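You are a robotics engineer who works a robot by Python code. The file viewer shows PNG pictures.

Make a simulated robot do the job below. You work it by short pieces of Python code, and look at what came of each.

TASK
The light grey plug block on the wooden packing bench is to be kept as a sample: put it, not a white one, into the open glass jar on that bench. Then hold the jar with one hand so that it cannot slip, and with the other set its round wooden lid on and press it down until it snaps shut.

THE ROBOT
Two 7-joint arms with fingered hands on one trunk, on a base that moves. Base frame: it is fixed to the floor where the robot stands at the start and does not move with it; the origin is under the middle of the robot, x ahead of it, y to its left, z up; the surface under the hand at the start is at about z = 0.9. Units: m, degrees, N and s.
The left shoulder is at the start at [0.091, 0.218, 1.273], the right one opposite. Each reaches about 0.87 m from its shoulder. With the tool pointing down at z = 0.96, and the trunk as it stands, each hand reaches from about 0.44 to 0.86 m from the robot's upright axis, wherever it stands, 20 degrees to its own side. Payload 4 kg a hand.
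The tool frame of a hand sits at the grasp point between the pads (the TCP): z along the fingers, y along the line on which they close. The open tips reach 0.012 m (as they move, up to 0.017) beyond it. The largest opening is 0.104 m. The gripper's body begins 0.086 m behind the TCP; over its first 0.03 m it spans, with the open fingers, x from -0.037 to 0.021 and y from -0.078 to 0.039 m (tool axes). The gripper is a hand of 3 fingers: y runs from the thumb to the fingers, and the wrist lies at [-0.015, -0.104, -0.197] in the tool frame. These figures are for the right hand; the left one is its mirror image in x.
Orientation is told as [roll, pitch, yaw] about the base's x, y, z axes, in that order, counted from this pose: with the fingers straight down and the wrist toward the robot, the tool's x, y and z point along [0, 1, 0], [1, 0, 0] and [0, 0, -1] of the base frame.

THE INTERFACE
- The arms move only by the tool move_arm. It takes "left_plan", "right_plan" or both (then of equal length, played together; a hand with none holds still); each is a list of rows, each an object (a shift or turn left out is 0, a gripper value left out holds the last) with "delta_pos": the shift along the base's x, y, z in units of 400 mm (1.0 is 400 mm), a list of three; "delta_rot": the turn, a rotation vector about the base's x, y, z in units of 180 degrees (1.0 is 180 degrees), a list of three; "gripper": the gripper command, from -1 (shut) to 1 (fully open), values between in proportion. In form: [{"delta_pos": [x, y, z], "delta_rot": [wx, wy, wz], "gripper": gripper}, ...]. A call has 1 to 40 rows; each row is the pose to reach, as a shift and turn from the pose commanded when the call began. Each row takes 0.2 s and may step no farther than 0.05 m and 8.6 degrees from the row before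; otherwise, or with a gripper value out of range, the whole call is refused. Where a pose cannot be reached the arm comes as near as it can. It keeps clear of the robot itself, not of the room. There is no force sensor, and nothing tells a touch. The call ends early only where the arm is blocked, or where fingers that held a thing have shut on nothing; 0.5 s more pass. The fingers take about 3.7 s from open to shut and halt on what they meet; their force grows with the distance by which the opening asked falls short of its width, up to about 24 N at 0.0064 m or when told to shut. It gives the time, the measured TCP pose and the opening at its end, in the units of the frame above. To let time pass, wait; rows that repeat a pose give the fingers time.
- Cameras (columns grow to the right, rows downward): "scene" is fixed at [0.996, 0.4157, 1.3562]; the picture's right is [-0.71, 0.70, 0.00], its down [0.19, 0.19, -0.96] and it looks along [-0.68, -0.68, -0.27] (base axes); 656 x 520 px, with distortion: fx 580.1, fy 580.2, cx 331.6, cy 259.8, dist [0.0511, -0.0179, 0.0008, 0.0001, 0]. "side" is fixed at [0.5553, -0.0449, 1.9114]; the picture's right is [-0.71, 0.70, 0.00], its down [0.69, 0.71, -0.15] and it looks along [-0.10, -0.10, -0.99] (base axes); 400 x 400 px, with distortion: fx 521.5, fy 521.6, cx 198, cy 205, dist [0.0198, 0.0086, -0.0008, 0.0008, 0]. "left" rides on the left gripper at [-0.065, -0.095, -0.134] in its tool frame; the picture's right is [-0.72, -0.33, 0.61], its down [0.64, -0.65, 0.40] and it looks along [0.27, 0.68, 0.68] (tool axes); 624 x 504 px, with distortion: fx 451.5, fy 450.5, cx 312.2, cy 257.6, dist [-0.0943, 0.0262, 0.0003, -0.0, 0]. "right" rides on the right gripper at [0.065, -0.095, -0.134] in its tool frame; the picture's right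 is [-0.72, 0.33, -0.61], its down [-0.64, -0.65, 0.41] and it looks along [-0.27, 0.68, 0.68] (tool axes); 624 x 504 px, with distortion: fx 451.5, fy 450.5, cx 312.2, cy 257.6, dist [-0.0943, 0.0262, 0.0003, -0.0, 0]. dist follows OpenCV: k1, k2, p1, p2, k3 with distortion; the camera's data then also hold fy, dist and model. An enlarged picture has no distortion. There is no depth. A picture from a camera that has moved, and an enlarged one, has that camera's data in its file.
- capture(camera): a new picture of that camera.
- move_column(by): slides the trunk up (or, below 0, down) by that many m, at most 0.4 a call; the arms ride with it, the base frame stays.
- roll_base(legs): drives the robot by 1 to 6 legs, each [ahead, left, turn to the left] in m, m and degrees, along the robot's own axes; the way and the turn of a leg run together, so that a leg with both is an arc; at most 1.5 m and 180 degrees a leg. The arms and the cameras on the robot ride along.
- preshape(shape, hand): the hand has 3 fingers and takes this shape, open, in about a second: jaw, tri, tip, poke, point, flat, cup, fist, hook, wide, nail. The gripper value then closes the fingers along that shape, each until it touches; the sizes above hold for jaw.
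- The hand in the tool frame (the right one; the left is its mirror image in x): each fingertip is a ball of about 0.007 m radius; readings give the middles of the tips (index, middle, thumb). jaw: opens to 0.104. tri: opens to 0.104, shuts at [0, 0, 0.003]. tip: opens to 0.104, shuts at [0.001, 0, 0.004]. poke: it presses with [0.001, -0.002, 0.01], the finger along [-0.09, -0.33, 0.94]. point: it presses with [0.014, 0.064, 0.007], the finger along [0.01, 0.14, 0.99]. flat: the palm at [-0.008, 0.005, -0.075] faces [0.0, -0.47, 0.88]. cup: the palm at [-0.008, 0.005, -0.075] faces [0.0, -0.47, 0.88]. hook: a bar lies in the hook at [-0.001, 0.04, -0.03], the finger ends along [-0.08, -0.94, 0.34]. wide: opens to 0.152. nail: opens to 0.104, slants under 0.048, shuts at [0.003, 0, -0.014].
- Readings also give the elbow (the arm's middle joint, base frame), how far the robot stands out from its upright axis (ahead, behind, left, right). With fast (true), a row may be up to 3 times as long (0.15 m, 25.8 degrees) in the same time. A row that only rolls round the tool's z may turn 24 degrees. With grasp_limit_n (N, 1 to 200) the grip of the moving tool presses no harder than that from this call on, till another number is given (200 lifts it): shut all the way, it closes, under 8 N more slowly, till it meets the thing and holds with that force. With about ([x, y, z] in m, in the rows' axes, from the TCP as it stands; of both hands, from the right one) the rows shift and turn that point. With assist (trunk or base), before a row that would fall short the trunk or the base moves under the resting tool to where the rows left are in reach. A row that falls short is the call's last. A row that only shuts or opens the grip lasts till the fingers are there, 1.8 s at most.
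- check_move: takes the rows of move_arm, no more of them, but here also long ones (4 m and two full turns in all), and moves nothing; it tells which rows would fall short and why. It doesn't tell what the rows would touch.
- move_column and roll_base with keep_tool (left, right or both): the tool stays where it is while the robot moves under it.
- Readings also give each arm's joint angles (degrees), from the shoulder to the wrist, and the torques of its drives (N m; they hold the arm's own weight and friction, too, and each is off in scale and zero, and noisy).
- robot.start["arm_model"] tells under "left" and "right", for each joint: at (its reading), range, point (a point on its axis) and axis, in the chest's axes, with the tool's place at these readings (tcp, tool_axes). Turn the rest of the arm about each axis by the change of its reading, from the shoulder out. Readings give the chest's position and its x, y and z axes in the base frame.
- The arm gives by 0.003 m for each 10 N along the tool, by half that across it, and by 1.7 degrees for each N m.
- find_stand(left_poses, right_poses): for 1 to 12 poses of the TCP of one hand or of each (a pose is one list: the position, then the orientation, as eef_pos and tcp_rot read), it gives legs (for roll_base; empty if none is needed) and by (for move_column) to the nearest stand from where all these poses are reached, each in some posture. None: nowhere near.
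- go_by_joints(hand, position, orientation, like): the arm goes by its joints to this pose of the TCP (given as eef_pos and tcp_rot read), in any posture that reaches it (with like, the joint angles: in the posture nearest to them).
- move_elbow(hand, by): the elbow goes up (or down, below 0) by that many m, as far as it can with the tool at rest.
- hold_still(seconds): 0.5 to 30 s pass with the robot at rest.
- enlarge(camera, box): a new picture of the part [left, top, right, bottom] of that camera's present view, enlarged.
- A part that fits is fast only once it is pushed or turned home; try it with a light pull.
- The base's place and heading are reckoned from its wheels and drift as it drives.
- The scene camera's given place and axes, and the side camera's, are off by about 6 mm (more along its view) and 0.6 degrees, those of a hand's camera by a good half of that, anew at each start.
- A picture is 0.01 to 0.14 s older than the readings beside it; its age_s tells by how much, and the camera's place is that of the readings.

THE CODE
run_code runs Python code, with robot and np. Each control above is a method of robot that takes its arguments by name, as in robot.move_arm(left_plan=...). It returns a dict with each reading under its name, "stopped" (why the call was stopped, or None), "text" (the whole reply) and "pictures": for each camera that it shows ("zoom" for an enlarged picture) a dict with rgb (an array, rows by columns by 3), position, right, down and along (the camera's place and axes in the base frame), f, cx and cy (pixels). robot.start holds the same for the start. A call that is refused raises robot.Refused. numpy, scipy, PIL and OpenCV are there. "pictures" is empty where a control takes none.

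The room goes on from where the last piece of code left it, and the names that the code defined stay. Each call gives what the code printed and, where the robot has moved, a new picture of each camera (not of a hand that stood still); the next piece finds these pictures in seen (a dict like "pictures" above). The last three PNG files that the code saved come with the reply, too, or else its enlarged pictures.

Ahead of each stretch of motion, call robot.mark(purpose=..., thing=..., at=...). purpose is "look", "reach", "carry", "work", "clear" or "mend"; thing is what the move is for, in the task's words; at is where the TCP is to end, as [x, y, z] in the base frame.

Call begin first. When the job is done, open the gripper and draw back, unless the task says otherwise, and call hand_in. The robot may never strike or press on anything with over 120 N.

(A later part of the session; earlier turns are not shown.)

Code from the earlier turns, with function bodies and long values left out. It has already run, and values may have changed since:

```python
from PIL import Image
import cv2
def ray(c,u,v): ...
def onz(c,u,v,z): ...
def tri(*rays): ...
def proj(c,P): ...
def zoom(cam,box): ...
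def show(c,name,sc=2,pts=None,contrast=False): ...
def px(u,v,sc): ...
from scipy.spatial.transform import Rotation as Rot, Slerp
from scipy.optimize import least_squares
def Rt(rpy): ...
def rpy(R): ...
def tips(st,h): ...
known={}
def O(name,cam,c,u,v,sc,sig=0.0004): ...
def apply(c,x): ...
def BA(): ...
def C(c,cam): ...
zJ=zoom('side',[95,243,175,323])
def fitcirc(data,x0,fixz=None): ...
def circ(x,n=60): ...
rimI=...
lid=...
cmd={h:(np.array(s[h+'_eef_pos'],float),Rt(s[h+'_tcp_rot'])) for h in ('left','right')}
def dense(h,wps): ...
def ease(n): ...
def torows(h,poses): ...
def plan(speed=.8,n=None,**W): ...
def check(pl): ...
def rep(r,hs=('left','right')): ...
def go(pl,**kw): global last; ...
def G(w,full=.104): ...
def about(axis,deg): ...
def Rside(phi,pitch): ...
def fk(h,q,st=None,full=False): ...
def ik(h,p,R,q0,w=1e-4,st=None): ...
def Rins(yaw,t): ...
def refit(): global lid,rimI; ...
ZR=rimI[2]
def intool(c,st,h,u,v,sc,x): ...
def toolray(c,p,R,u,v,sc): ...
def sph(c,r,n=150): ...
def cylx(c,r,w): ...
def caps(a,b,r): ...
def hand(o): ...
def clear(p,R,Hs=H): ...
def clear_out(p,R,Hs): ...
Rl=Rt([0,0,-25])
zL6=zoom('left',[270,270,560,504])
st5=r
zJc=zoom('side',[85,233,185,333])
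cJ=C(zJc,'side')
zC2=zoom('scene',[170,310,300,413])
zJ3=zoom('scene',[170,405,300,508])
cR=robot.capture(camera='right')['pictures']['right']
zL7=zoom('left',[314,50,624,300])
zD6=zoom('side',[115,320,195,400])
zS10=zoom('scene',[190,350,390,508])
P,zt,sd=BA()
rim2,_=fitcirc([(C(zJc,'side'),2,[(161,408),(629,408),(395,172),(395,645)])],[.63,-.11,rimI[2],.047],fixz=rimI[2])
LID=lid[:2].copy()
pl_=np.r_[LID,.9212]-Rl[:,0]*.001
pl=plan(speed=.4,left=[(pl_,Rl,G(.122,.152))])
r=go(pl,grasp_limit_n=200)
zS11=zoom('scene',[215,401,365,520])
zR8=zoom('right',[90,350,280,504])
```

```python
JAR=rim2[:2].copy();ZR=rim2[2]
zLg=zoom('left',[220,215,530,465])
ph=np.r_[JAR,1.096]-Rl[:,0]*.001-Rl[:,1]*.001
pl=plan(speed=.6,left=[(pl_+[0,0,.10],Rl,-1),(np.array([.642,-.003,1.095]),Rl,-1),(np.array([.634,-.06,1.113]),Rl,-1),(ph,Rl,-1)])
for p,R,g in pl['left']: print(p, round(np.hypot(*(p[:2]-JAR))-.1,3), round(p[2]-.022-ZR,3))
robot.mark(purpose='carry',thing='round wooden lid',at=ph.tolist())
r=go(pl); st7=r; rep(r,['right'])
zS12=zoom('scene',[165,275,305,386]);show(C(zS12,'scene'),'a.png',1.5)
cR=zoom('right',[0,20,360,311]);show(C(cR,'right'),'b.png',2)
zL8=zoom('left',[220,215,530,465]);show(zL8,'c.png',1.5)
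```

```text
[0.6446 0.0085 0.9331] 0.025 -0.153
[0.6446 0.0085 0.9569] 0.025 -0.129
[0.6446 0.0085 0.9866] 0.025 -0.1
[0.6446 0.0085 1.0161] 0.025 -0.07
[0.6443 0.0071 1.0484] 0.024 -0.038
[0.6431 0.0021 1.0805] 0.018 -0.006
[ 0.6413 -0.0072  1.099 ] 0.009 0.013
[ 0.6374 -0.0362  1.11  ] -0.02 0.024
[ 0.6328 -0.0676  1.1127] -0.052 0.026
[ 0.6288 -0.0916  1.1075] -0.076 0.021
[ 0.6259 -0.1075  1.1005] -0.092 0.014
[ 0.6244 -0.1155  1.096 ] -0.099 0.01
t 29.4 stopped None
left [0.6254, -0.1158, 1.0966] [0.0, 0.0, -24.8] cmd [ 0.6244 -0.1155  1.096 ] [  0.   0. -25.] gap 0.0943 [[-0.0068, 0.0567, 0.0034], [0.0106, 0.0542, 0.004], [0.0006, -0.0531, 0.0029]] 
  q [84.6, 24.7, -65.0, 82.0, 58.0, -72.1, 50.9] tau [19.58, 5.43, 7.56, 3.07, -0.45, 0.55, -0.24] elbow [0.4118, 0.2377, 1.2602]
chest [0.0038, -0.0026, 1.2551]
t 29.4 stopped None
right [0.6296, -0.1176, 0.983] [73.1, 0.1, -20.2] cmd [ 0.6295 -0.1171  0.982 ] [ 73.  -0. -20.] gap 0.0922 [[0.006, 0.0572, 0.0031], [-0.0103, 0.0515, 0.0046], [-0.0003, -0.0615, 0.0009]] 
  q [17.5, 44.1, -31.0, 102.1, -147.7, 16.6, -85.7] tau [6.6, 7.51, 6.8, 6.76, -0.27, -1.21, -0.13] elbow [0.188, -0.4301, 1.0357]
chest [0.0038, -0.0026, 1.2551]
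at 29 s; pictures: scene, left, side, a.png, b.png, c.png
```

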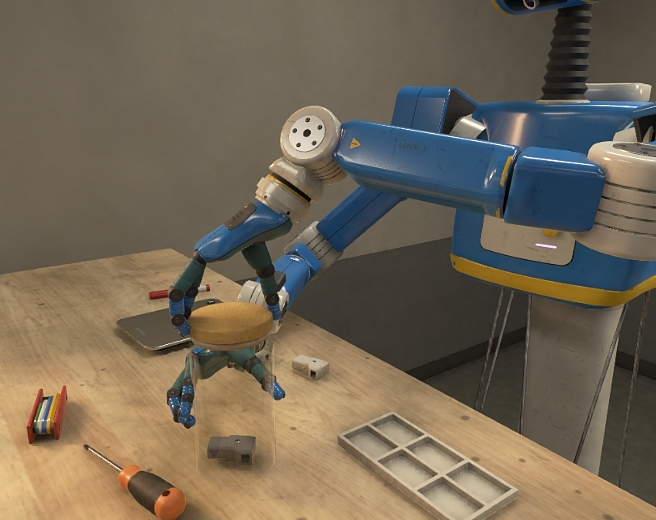

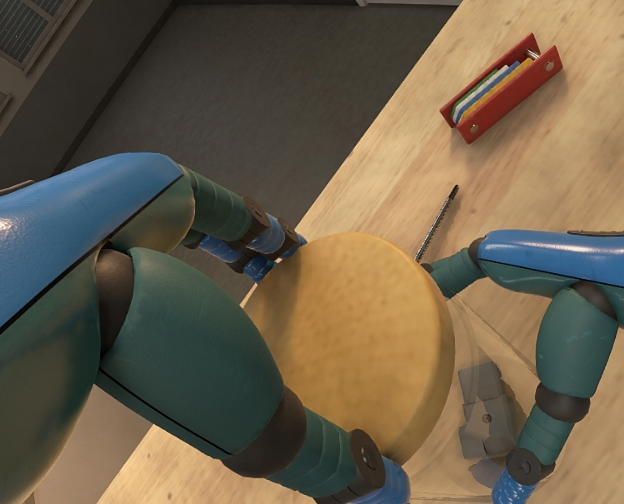

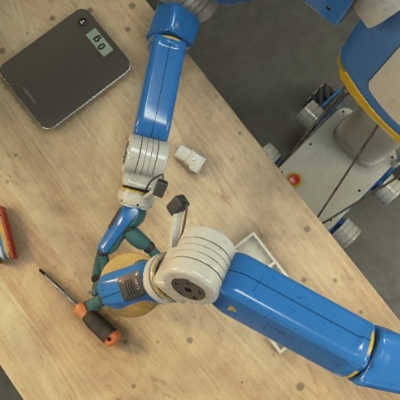

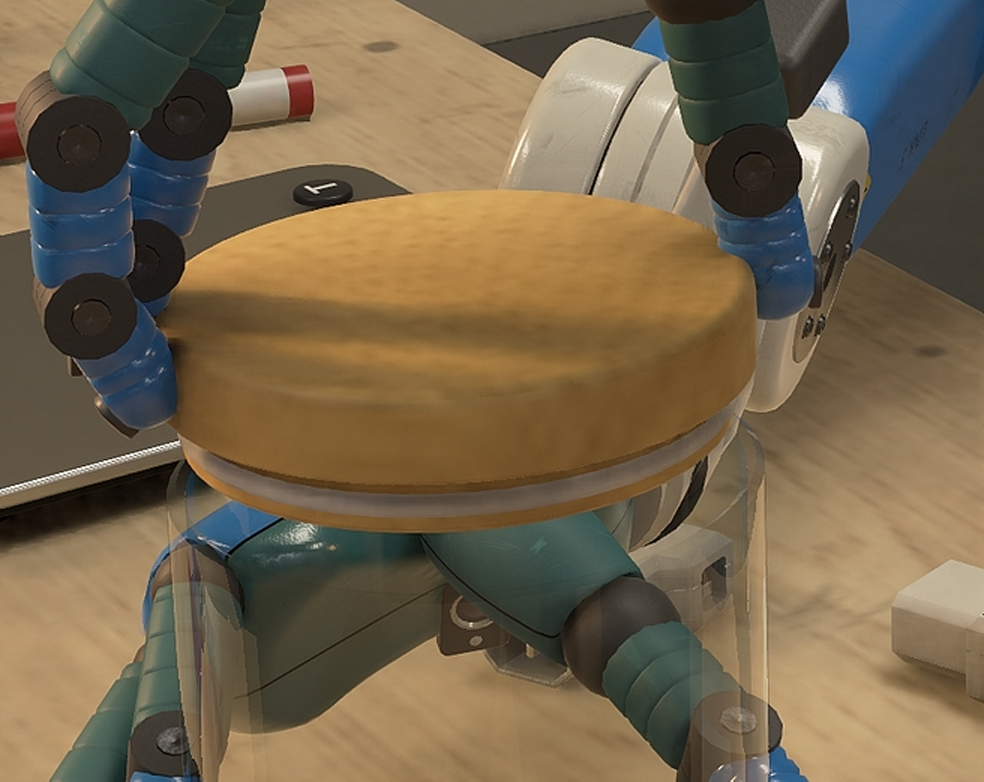

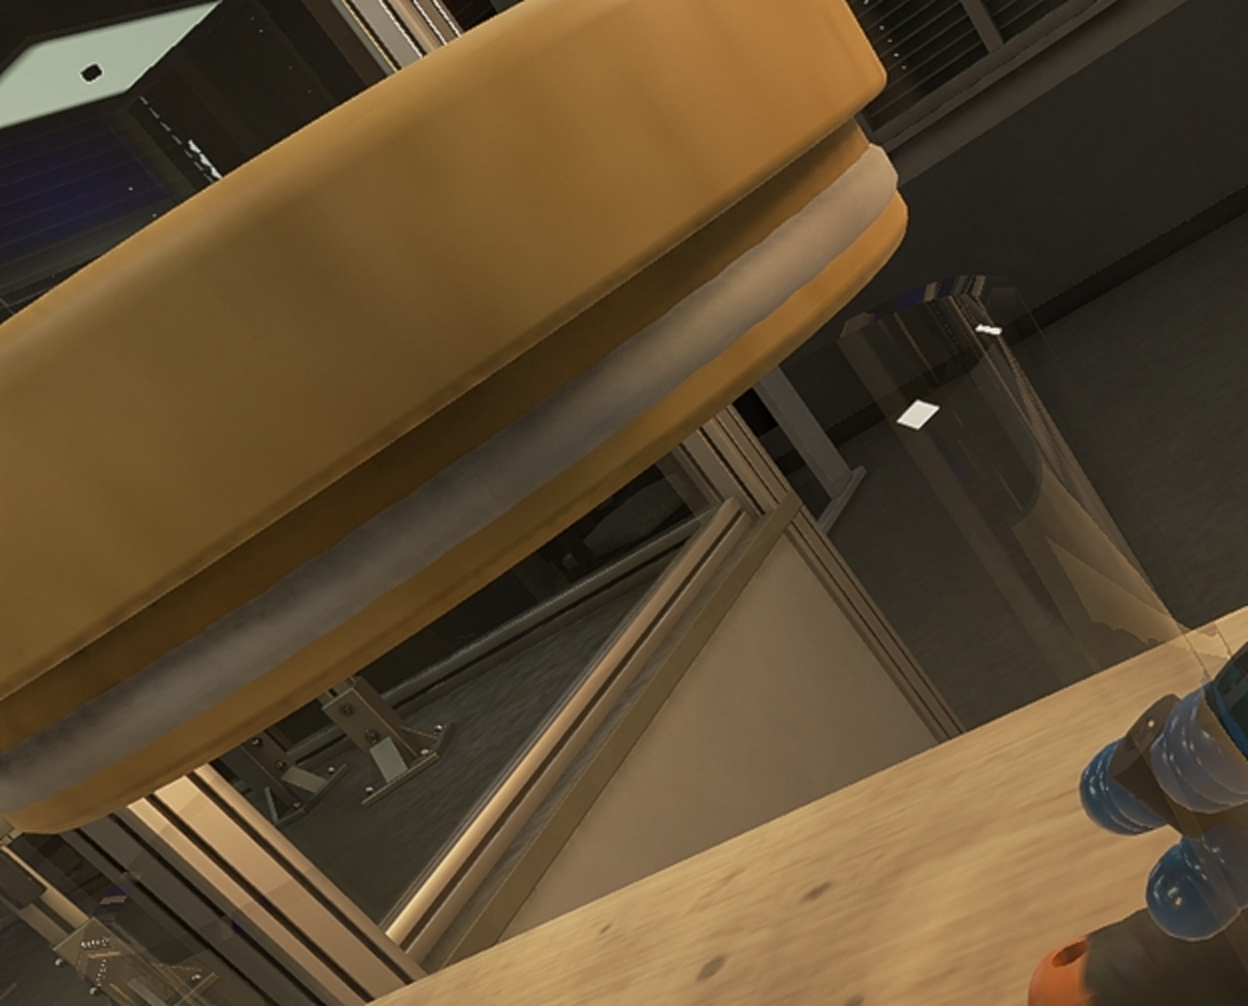

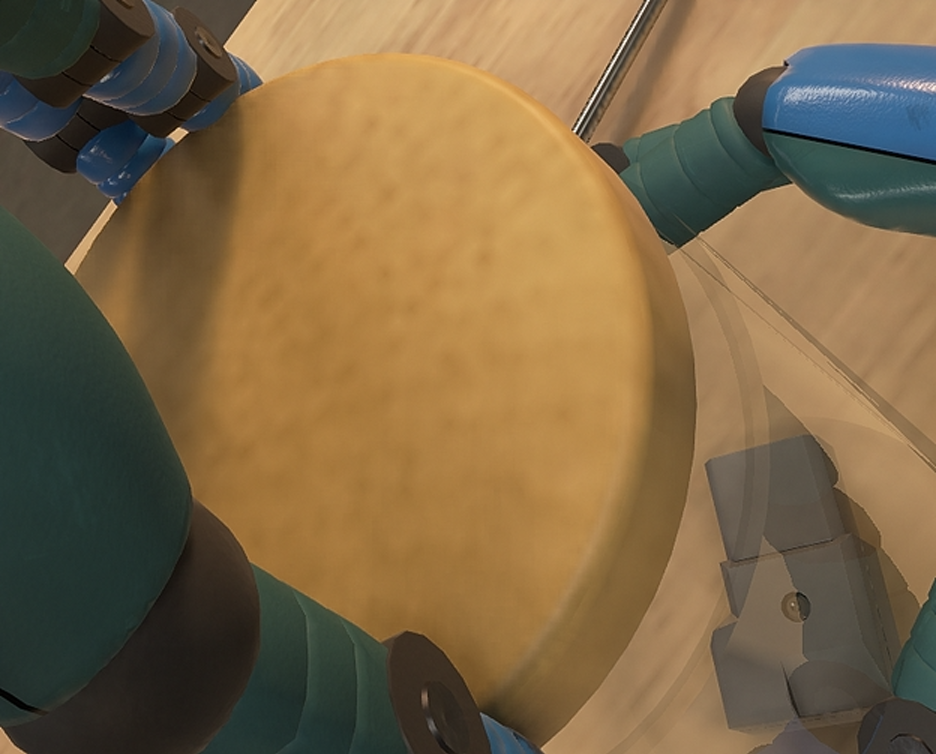

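```python
def fitc5(data,x0,r=None,notilt=False):
    def f(x):
        n=np.array([x[4],x[5],1.]);n/=np.linalg.norm(n)
        a=np.cross(n,[0,1,0]);a/=np.linalg.norm(a);b=np.cross(n,a)
        th=np.linspace(0,2*np.pi,721);Q=x[:3]+x[3]*(np.outer(np.cos(th),a)+np.outer(np.sin(th),b))
        res=[]
        for c,sc,pts in data:
            U=proj(c,Q);D=np.diff(U,axis=0);dep=(x[:3]-c['position'])@c['along']
            for u,v in pts:
                w=np.array(px(u,v,sc))-U[:-1];t=np.clip((w*D).sum(1)/(D*D).sum(1),0,1);e=w-D*t[:,None];i=np.argmin((e*e).sum(1))
                res.append(np.sign(D[i,0]*e[i,1]-D[i,1]*e[i,0])*np.linalg.norm(e[i])/c['f']*dep)
        if r: res.append((x[3]-r)*10)
        if notilt: res+= [x[4],x[5]]
        return np.array(res)
    so=least_squares(f,np.r_[x0,0,0],x_scale=[.001]*4+[.02]*2);return so.x,(so.fun*1e3).round(2)
cS,cRr,cL=C(zS12,'scene'),C(cR,'right'),C(zL8,'left')
print('flange bottom',fitc5([(cS,1.5,[(177,428),(300,486),(410,493),(600,463),(700,423),(756,372)]),(cRr,2,[(886,80),(850,121),(600,299),(400,436),(200,573),(0,700)]),(cL,1.5,[(695,400),(672,555),(620,663),(550,744)])],[.625,-.115,1.085,.05]))
print('top',fitc5([(cS,1.5,[(500,190),(300,217),(650,208),(186,273),(752,268)]),(cL,1.5,[(390,53),(260,87),(150,170),(75,270),(500,78)]),(cRr,2,[(0,323),(220,179),(400,70),(520,2)])],[.625,-.115,1.098,.05]))
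show(cS,'a.png',1.5,np.r_[circ(rim2),circ(rim2+[0,0,0,.003])],contrast=3)
show(cRr,'b.png',2,np.r_[circ(rim2),circ(rim2+[0,0,0,.003])],contrast=6)
show(cL,'c.png',1.5,np.r_[circ(rim2),circ(rim2+[0,0,0,.003])],contrast=3)
```

```text
flange bottom (array([ 0.6263, -0.1157,  1.0831,  0.0485,  0.0456,  0.0043]), array([-0.24, -0.43, -0.65, -0.75,  0.13,  1.5 , -1.11, -0.59, -0.18,
       -0.17, -0.51, -0.54, -0.91, -0.4 , -0.1 ,  0.04]))
top (array([ 0.6322, -0.1121,  1.0957,  0.0524,  0.0495,  0.0014]), array([ 0.15,  0.25, -0.17, -1.16, -0.12, -0.22, -0.2 ,  0.18,  0.53,
        0.51,  0.23,  0.2 , -0.15, -0.59]))
at 29 s; pictures: a.png, b.png, c.png
```

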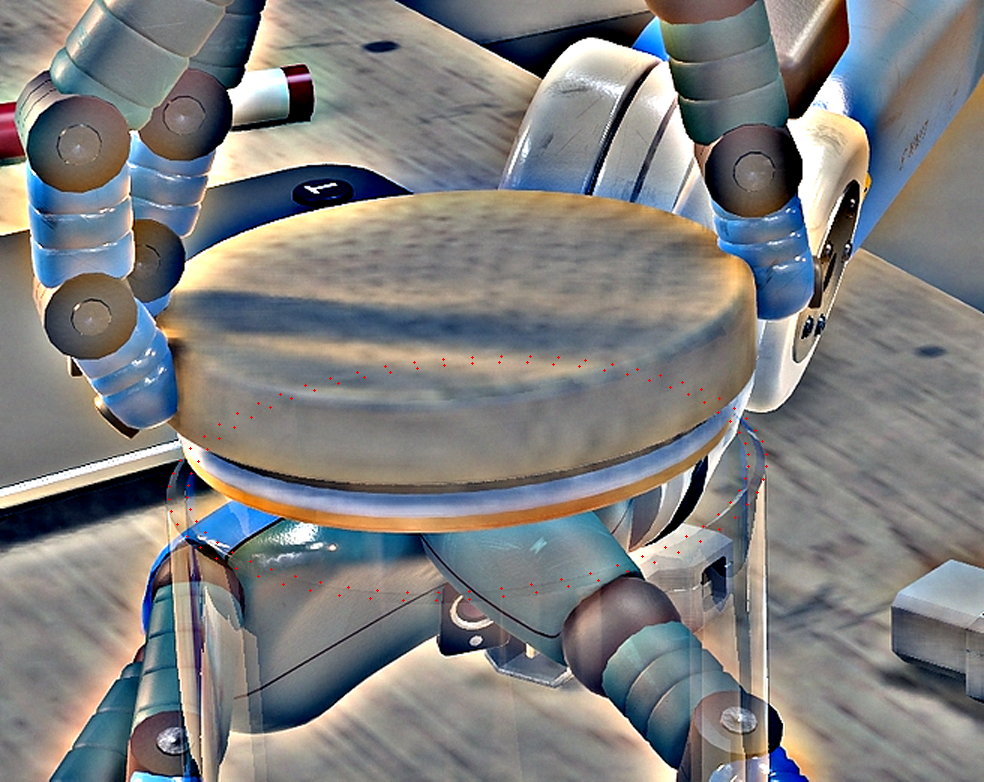

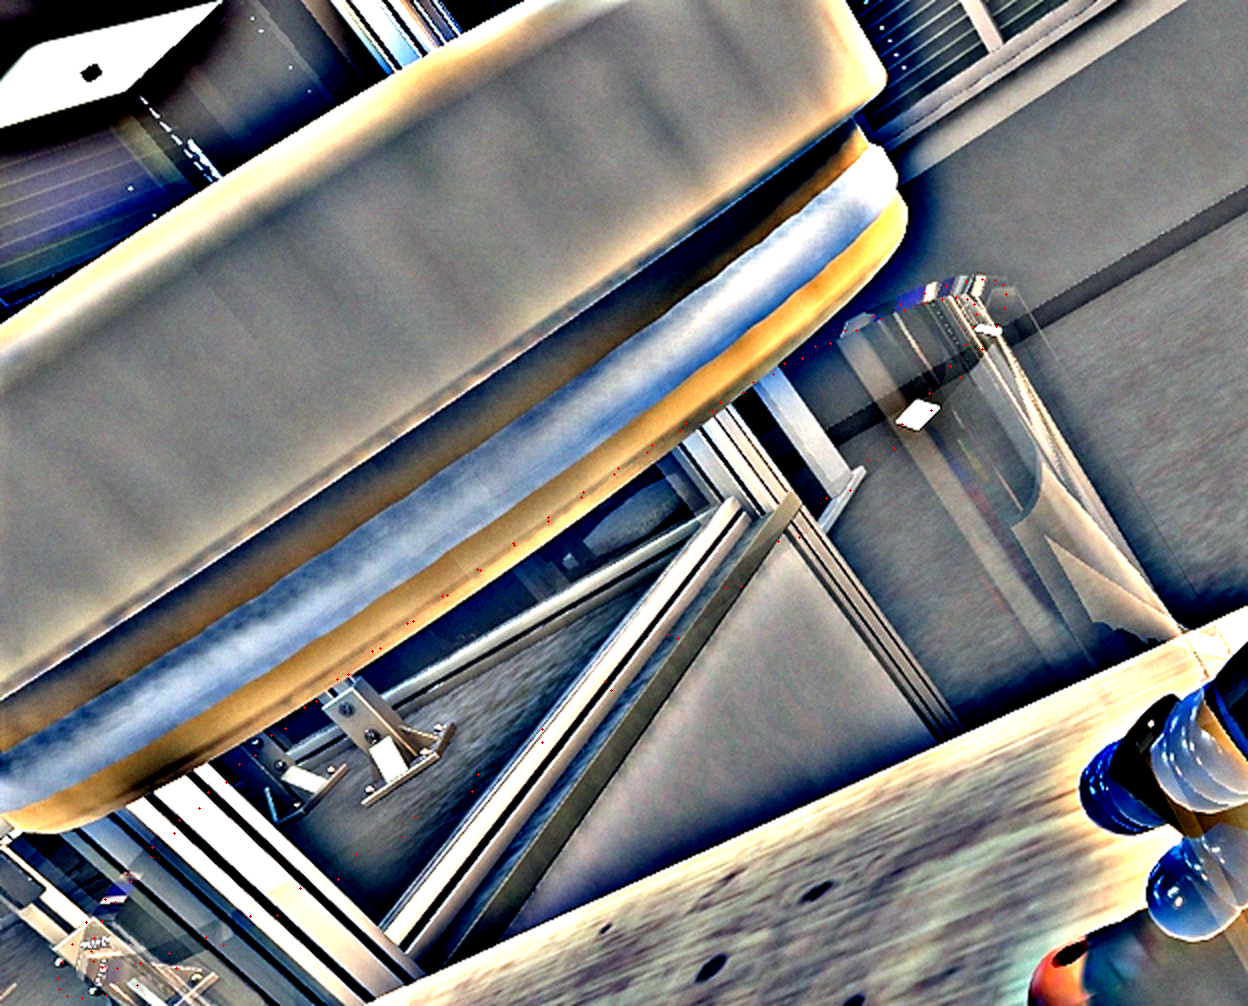

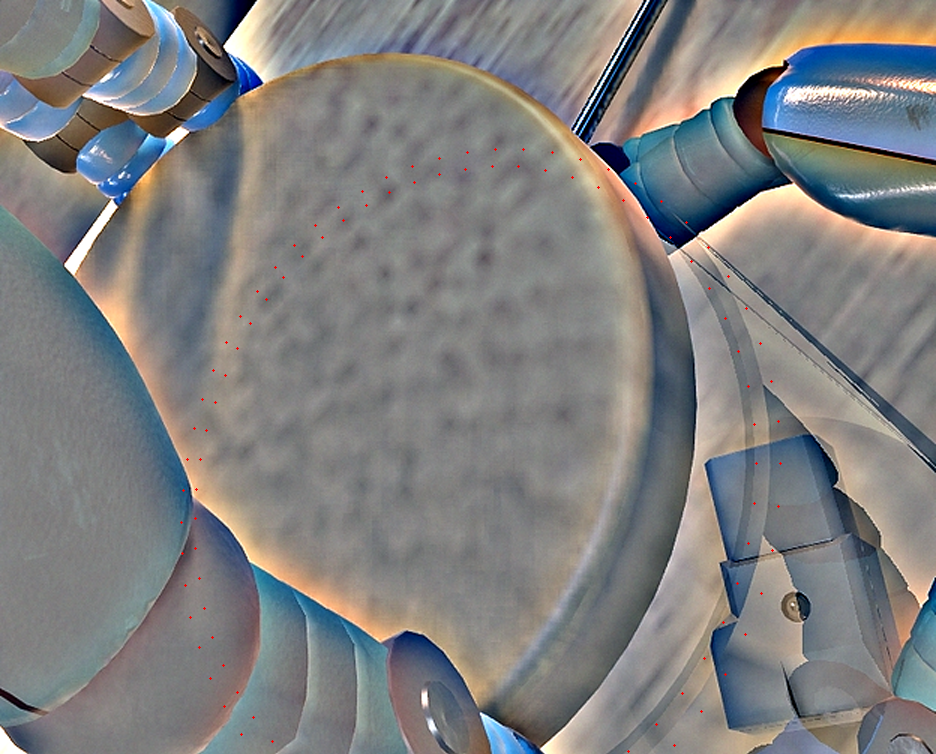

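```python
def snap(c,sc,pts,rad=4):
    im=cv2.GaussianBlur(c['rgb'].astype(np.float32),(0,0),.8)
    gx=cv2.Sobel(im,cv2.CV_32F,1,0);gy=cv2.Sobel(im,cv2.CV_32F,0,1);mag=np.sqrt((gx**2+gy**2).sum(2))
    from scipy.ndimage import map_coordinates as mc
    out=[]
    for u,v in pts:
        p=np.array(px(u,v,sc));x,y=int(round(p[0])),int(round(p[1]));sl_=np.s_[max(0,y-3):y+4,max(0,x-3):x+4]
        a,b=gx[sl_].ravel(),gy[sl_].ravel();n=np.linalg.eigh([[a@a,a@b],[a@b,b@b]])[1][:,1]
        t=np.arange(-rad/sc,rad/sc,.1);m=mc(mag,[p[1]+t*n[1],p[0]+t*n[0]],order=3,mode='nearest');out.append(p+n*t[np.argmax(m)])
    return np.array(out)
def rings(x,prof):
    n=np.array([x[3],x[4],1.]);n/=np.linalg.norm(n);a=np.cross(n,[0,1,0]);a/=np.linalg.norm(a);b=np.cross(n,a)
    th=np.linspace(0,2*np.pi,180,endpoint=False);E=np.outer(np.cos(th),a)+np.outer(np.sin(th),b)
    return np.concatenate([x[:3]+h*n+r*E for r,h in prof])
from scipy.spatial import ConvexHull
def sil(c,Q,pts):
    eq=ConvexHull(proj(c,Q)).equations
    return (pts@eq[:,:2].T+eq[:,2]).max(1)/c['f']*((Q.mean(0)-c['position'])@c['along'])
aa=np.linspace(0,np.pi/2,5)
def profs(y):
    R_,Hf,ft,fb,rp,Dp,fp=y
    return [(R_-ft+ft*np.cos(t),Hf-ft+ft*np.sin(t)) for t in aa]+[(R_-fb+fb*np.cos(t),fb-fb*np.sin(t)) for t in aa],[(rp-fp+fp*np.cos(t),-Dp+fp-fp*np.sin(t)) for t in aa]+[(rp,0)]
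FL=[(cS,snap(cS,1.5,[(500,190),(400,197),(300,217),(230,243),(600,197),(680,217),(186,273),(756,330),(756,365),(175,425),(300,478),(410,487),(600,457),(700,418)])),
(cRr,snap(cRr,2,[(10,317),(120,243),(220,179),(320,118),(400,70),(510,8),(851,8),(883,66),(850,121),(730,208),(600,299),(400,436),(200,573),(10,694)])),
(cL,snap(cL,1.5,[(390,53),(270,82),(150,170),(78,266),(500,78),(575,134),(640,205),(695,400),(672,555),(620,663),(555,738)]))]
PL=[(cS,snap(cS,1.5,[(192,466),(240,500),(300,520),(420,532),(520,523),(600,503),(700,460)])),(cRr,snap(cRr,2,[(907,215),(860,290),(780,362),(680,443),(500,575),(400,643),(300,708),(100,818),(40,833)]))]
y0=np.array([.05,.0135,.002,.001,.0455,.011,.001])
def fitlid(FL,PL,x0,y0,sy=np.array([.0003,.002,.001,.0005,.001,.002,.0005])):
    def f(x):
        a,b=profs(x[5:]);A,B_=rings(x,a),rings(x,b)
        return np.concatenate([sil(c,A,p) for c,p in FL]+[sil(c,B_,p) for c,p in PL]+[(x[5:]-y0)/sy*.0003])
    so=least_squares(f,np.r_[x0,y0],x_scale=[.001]*3+[.02]*2+[.001]*7,diff_step=None);return so.x,so.fun
# align each camera to the jar's rim first (small shift of the camera)
def align(c,sc,inner,outer):
    def f(d):
        cc=dict(c);cc['position']=c['position']+d
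        r=[sil(cc,circ(rim2+[0,0,0,dr],360),np.array([px(u,v,sc) for u,v in pts])) for dr,pts in ((0,inner),(.003,outer)) if pts]
        return np.concatenate(r+[d*.15])
    d=least_squares(f,np.zeros(3)+1e-5,x_scale=.001).x;cc=dict(c);cc['position']=c['position']+d;print('shift',d);return cc
x,res=fitlid(FL,PL,[.626,-.115,1.084,.01,.01],y0);print(x,np.degrees(x[3:5]),(res*1e3).round(1))
cL2=align(cL,1.5,[(745,450),(720,320),(700,655)],[(769,450),(744,320),(722,662)])
cS2=align(cS,1.5,[],[(167,497),(765,462)])
x,res=fitlid([(cS2,FL[0][1]),FL[1],(cL2,FL[2][1])],[(cS2,PL[0][1]),PL[1]],[.626,-.115,1.084,.01,.01],y0);print(x,np.degrees(x[3:5]),(res*1e3).round(1))
xl=x
for i in range(3):
    xi,res=fitlid([FL[i]],PL[i:i+1],x[:5],x[5:],np.full(7,1e-5));print(i,xi[:3],np.degrees(xi[3:5]),np.abs(res).max())
a,b=profs(xl[5:]);Q=np.r_[rings(xl,[a[2],a[7],b[2]])][::2]
show(cS2,'a.png',1.5,Q);show(cRr,'b.png',2,Q)
Image.fromarray(cv2.resize(np.dstack([zLg['rgb'][...,0],zL8['rgb'][...,0],zL8['rgb'][...,0]]),None,fx=1.5,fy=1.5)).save('c.png')
```

```text
[ 0.6286 -0.1145  1.0835 -0.0107 -0.0261  0.0501  0.0154  0.0027  0.0018
  0.0456  0.01    0.0015] [-0.6153 -1.4975] [ 0.2  0.1 -0.  -0.4  0.1  0.2 -1.5  0.3  0.5 -0.6  0.  -0.   0.3  0.4
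 -0.1 -0.   0.1  0.   0.   0.1  0.5  0.6  0.   0.  -0.  -0.   0.1  0.1
  0.3  0.3  0.4  0.3  0.  -0.1 -0.1 -0.3 -0.3 -0.4 -0.4 -0.6 -0.4 -0.1
  0.1  0.1  0.2  0.3  0.7  0.2  0.1  0.1  0.  -0.   0.  -0.  -0.4  0.1
  0.3  0.2  0.5  0.  -0.1  0.3]
shift [-0.0005 -0.0006 -0.001 ]
shift [-0.0002  0.      0.    ]
[ 0.6277 -0.115   1.0834 -0.0063 -0.0236  0.0501  0.0153  0.0028  0.0016
  0.0455  0.0099  0.0014] [-0.3617 -1.3523] [ 0.1  0.   0.  -0.3 -0.   0.1 -1.2  0.2  0.4 -0.5 -0.1 -0.1  0.2  0.4
 -0.1 -0.   0.1  0.   0.   0.1  0.3  0.3 -0.1  0.   0.   0.1  0.1  0.
  0.3  0.3  0.3  0.2  0.1  0.   0.  -0.1 -0.1 -0.3 -0.4 -0.3 -0.3  0.
  0.1  0.1  0.2  0.4  0.4  0.1  0.1  0.1  0.1  0.   0.  -0.2 -0.7  0.1
  0.3  0.2  0.4  0.  -0.2  0.2]
0 [ 0.626  -0.1168  1.0822] [-0.1777 -1.236 ] 0.0006275661922732627
1 [ 0.6279 -0.1153  1.0837] [-0.7425 -1.5797] 0.0002995392388784358
2 [ 0.6291 -0.1147  1.0835] [-1.2095 -1.017 ] 5.70918859886655e-05
at 29 s; pictures: a.png, b.png, c.png
```

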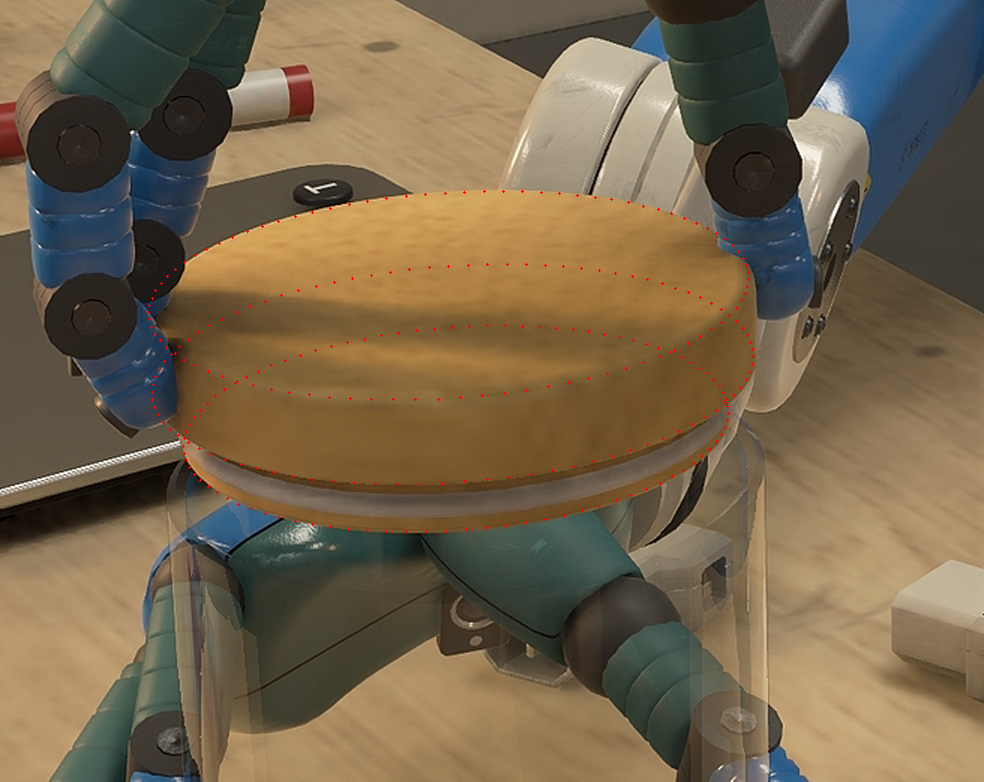

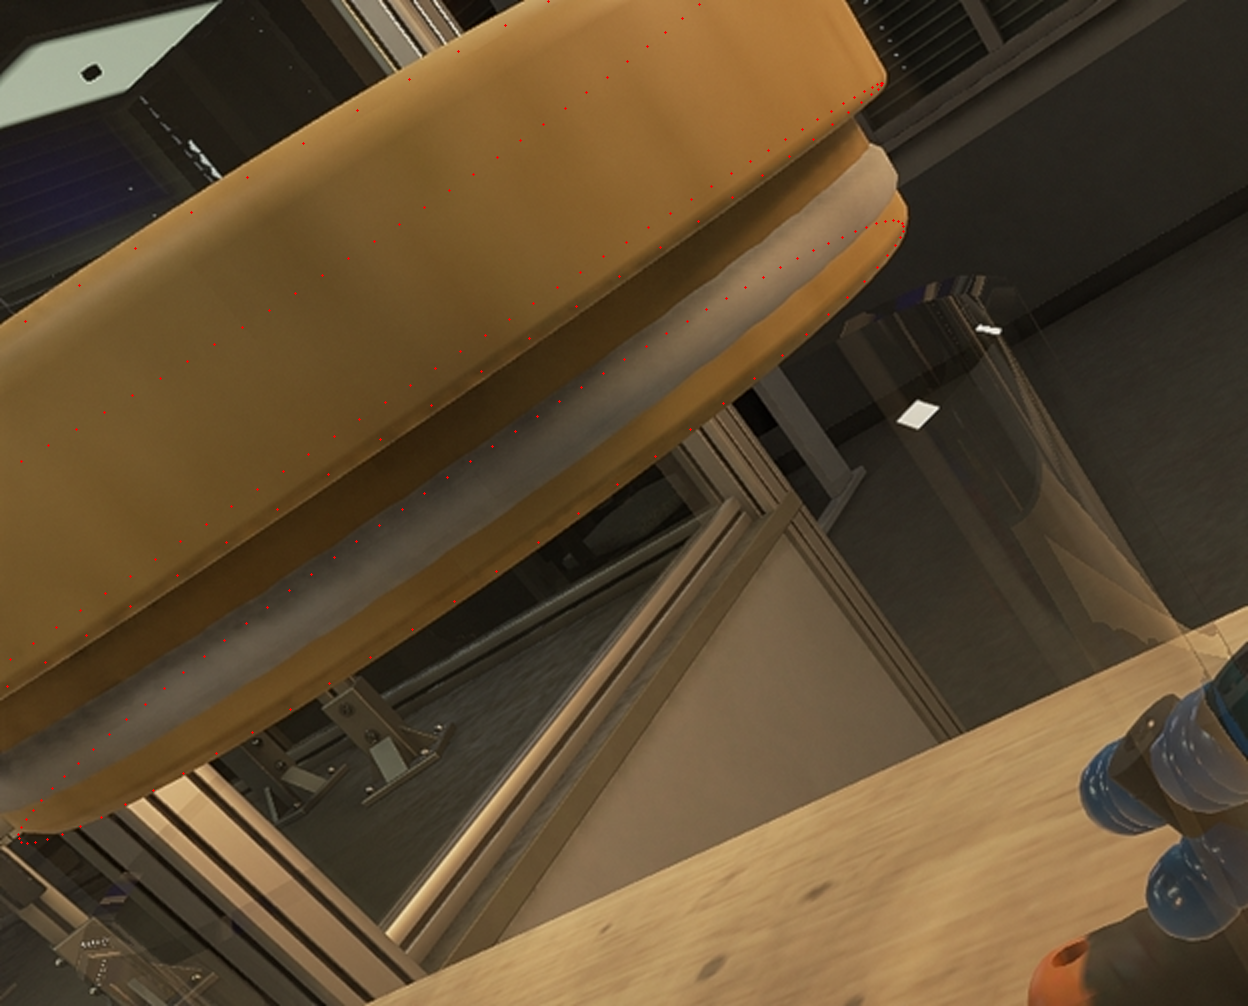

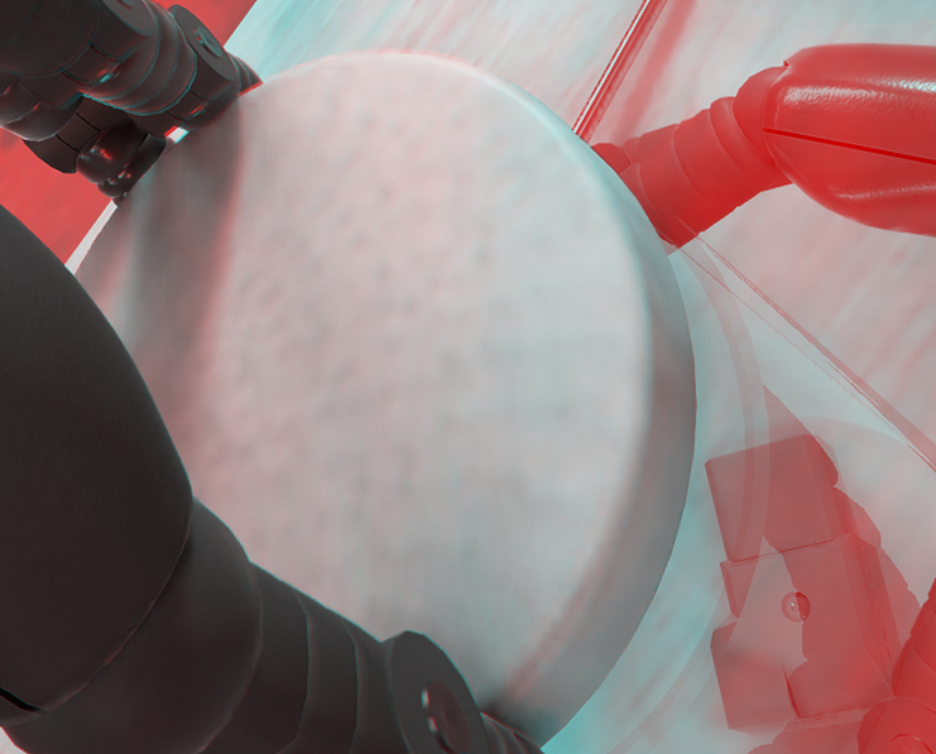

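```python
Rl2=Rot.from_rotvec(np.radians([-1.3,.4,0])).as_matrix()@Rl
pc=cmd['left'][0]+[-.0019,.0003,0]
pseat=pc-[0,0,.0191]
pset=pseat+[0,0,.004]
robot.mark(purpose='carry',thing='round wooden lid',at=pset.tolist())
pl={'left':[(pc-[0,0,.002],Rl2,-1),(pc-[0,0,.005],Rl2,-1),(pc-[0,0,.008],Rl2,-1),(pc-[0,0,.011],Rl2,-1),(pc-[0,0,.0135],Rl2,-1),(pset,Rl2,-1)]}
r=go(pl); st8=r; rep(r,['right'])
def views():
    a=zoom('scene',[165,285,305,396]);show(a,'a.png',1.5)
    b=zoom('right',[0,45,360,336]);show(b,'b.png',2)
    return C(a,'scene'),C(b,'right')
v8=views()
```

```text
t 31.1 stopped None
left [0.6227, -0.1148, 1.0814] [-1.2, 0.0, -24.9] cmd [ 0.6225 -0.1152  1.0809] [ -1.3473  -0.1869 -24.9978] gap 0.0943 [[-0.0068, 0.0567, 0.0034], [0.0106, 0.0542, 0.004], [0.0006, -0.0531, 0.0029]] 
  q [82.7, 24.9, -65.3, 83.0, 56.8, -70.7, 51.8] tau [19.39, 3.91, 7.21, 2.09, -0.51, 0.46, -0.32] elbow [0.4071, 0.2462, 1.247]
chest [0.0033, -0.0022, 1.255]
t 31.1 stopped None
right [0.6289, -0.1172, 0.9831] [73.0, 0.0, -20.2] cmd [ 0.6295 -0.1171  0.982 ] [ 73.  -0. -20.] gap 0.0924 [[0.0066, 0.0556, 0.0032], [-0.0104, 0.0504, 0.004], [-0.0009, -0.0589, 0.0006]] 
  q [17.5, 44.1, -31.0, 102.2, -147.7, 16.5, -85.8] tau [7.0, 7.84, 7.08, 5.66, -0.21, -0.86, -0.04] elbow [0.1926, -0.4298, 1.04]
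chest [0.0033, -0.0022, 1.255]
at 31 s; pictures: scene, left, side, a.png, b.png
```

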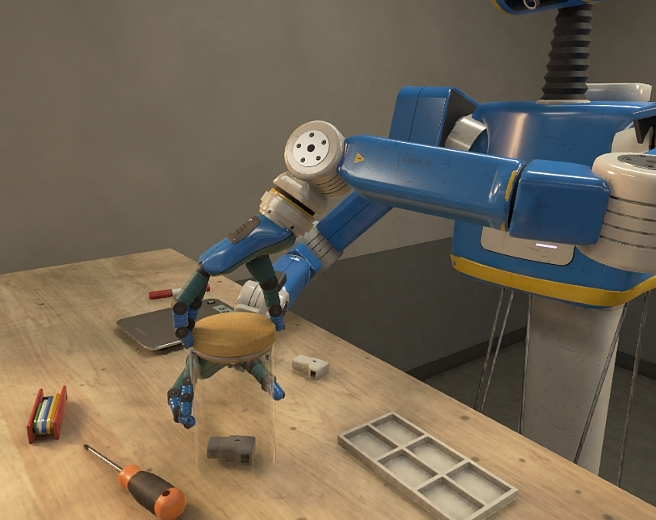

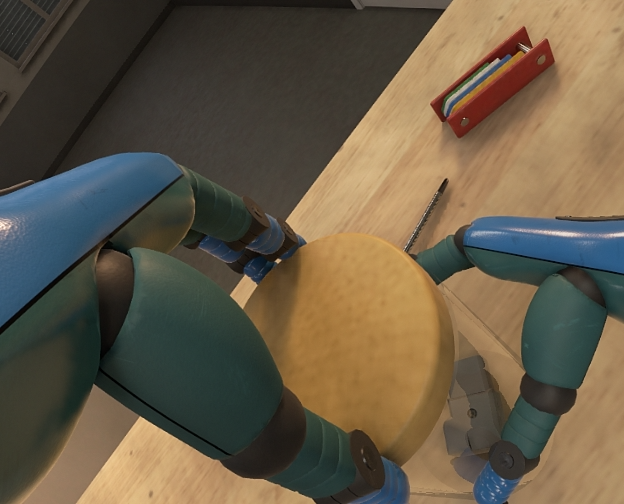

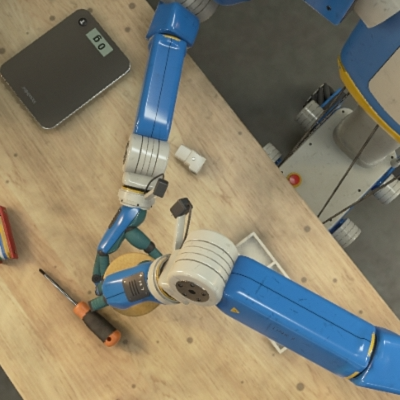

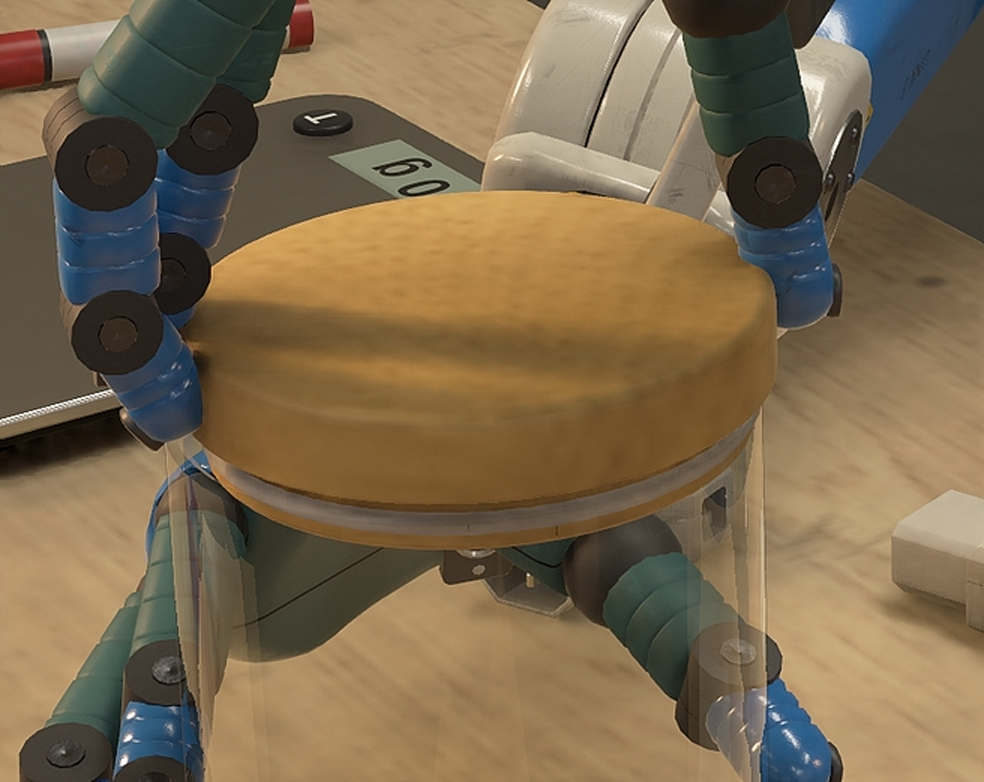

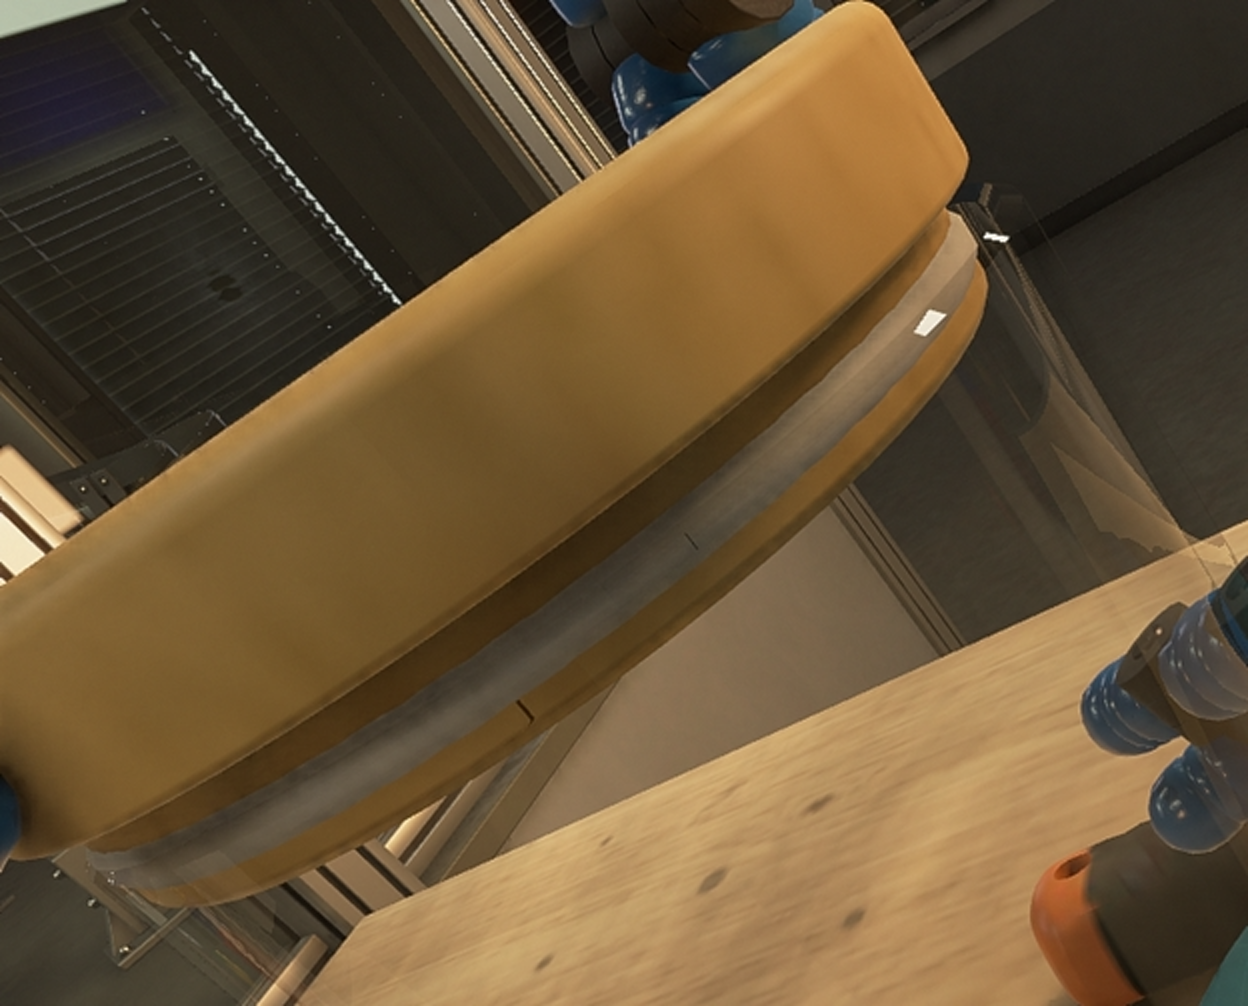

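```python
cS,cRr=v8
zL9=zoom('left',[220,215,530,465]);cL=C(zL9,'left');show(cL,'c.png',1.5,np.r_[circ(rim2),circ(rim2+[0,0,0,.003])],contrast=3)
FL=[(cS,snap(cS,1.5,[(520,191),(400,199),(300,221),(230,256),(620,198),(700,220),(777,330),(777,370),(300,488),(440,504),(600,482),(720,437)])),
(cRr,snap(cRr,2,[(10,580),(200,446),(400,304),(600,168),(800,30),(900,36),(960,137),(900,251),(700,424),(500,576),(300,715),(100,833)]))]
PL=[(cS,snap(cS,1.5,[(300,531),(440,549),(600,531),(700,493)])),(cRr,snap(cRr,2,[(987,290),(940,390),(840,492),(700,610),(500,752),(300,871),(190,906)]))]
x,res=fitlid(FL,PL,[.625,-.115,1.068,.01,.01],xl[5:],np.full(7,1e-5));print(x[:3],np.degrees(x[3:5]),(res*1e3).round(1))
for i in range(2):
    xi,res=fitlid([FL[i]],PL[i:i+1],x[:5],xl[5:],np.full(7,1e-5));print(i,xi[:3],np.degrees(xi[3:5]),np.abs(res).max())
show(cS,'a.png',1.5,np.r_[circ(rim2+[0,0,0,.003]),circ(rim2+[0,0,-.03,.003])],contrast=3)
show(cRr,'b.png',2,np.r_[circ(rim2),circ(rim2+[0,0,0,.003])],contrast=6)
```

```text
[ 0.6249 -0.1137  1.0687] [0.5308 0.0375] [-0.4  0.2 -0.3 -0.1 -0.5 -0.2  0.3 -0.1 -0.3 -0.3 -0.1  0.5 -0.1 -0.1
  0.4  0.   0.2  0.2  0.1  0.3 -0.4 -0.6 -0.4  0.3 -0.1 -0.1  0.3  0.4
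  0.2  0.3  0.3  0.4 -0.   0.  -0.6 -0.  -0.   0.   0.   0.   0.  -0. ]
0 [ 0.6247 -0.1137  1.0686] [0.0286 0.1108] 0.00043470499098600317
1 [ 0.6253 -0.1139  1.0683] [1.0346 0.3623] 0.0004647971312024139
at 31 s; pictures: c.png, a.png, b.png
```

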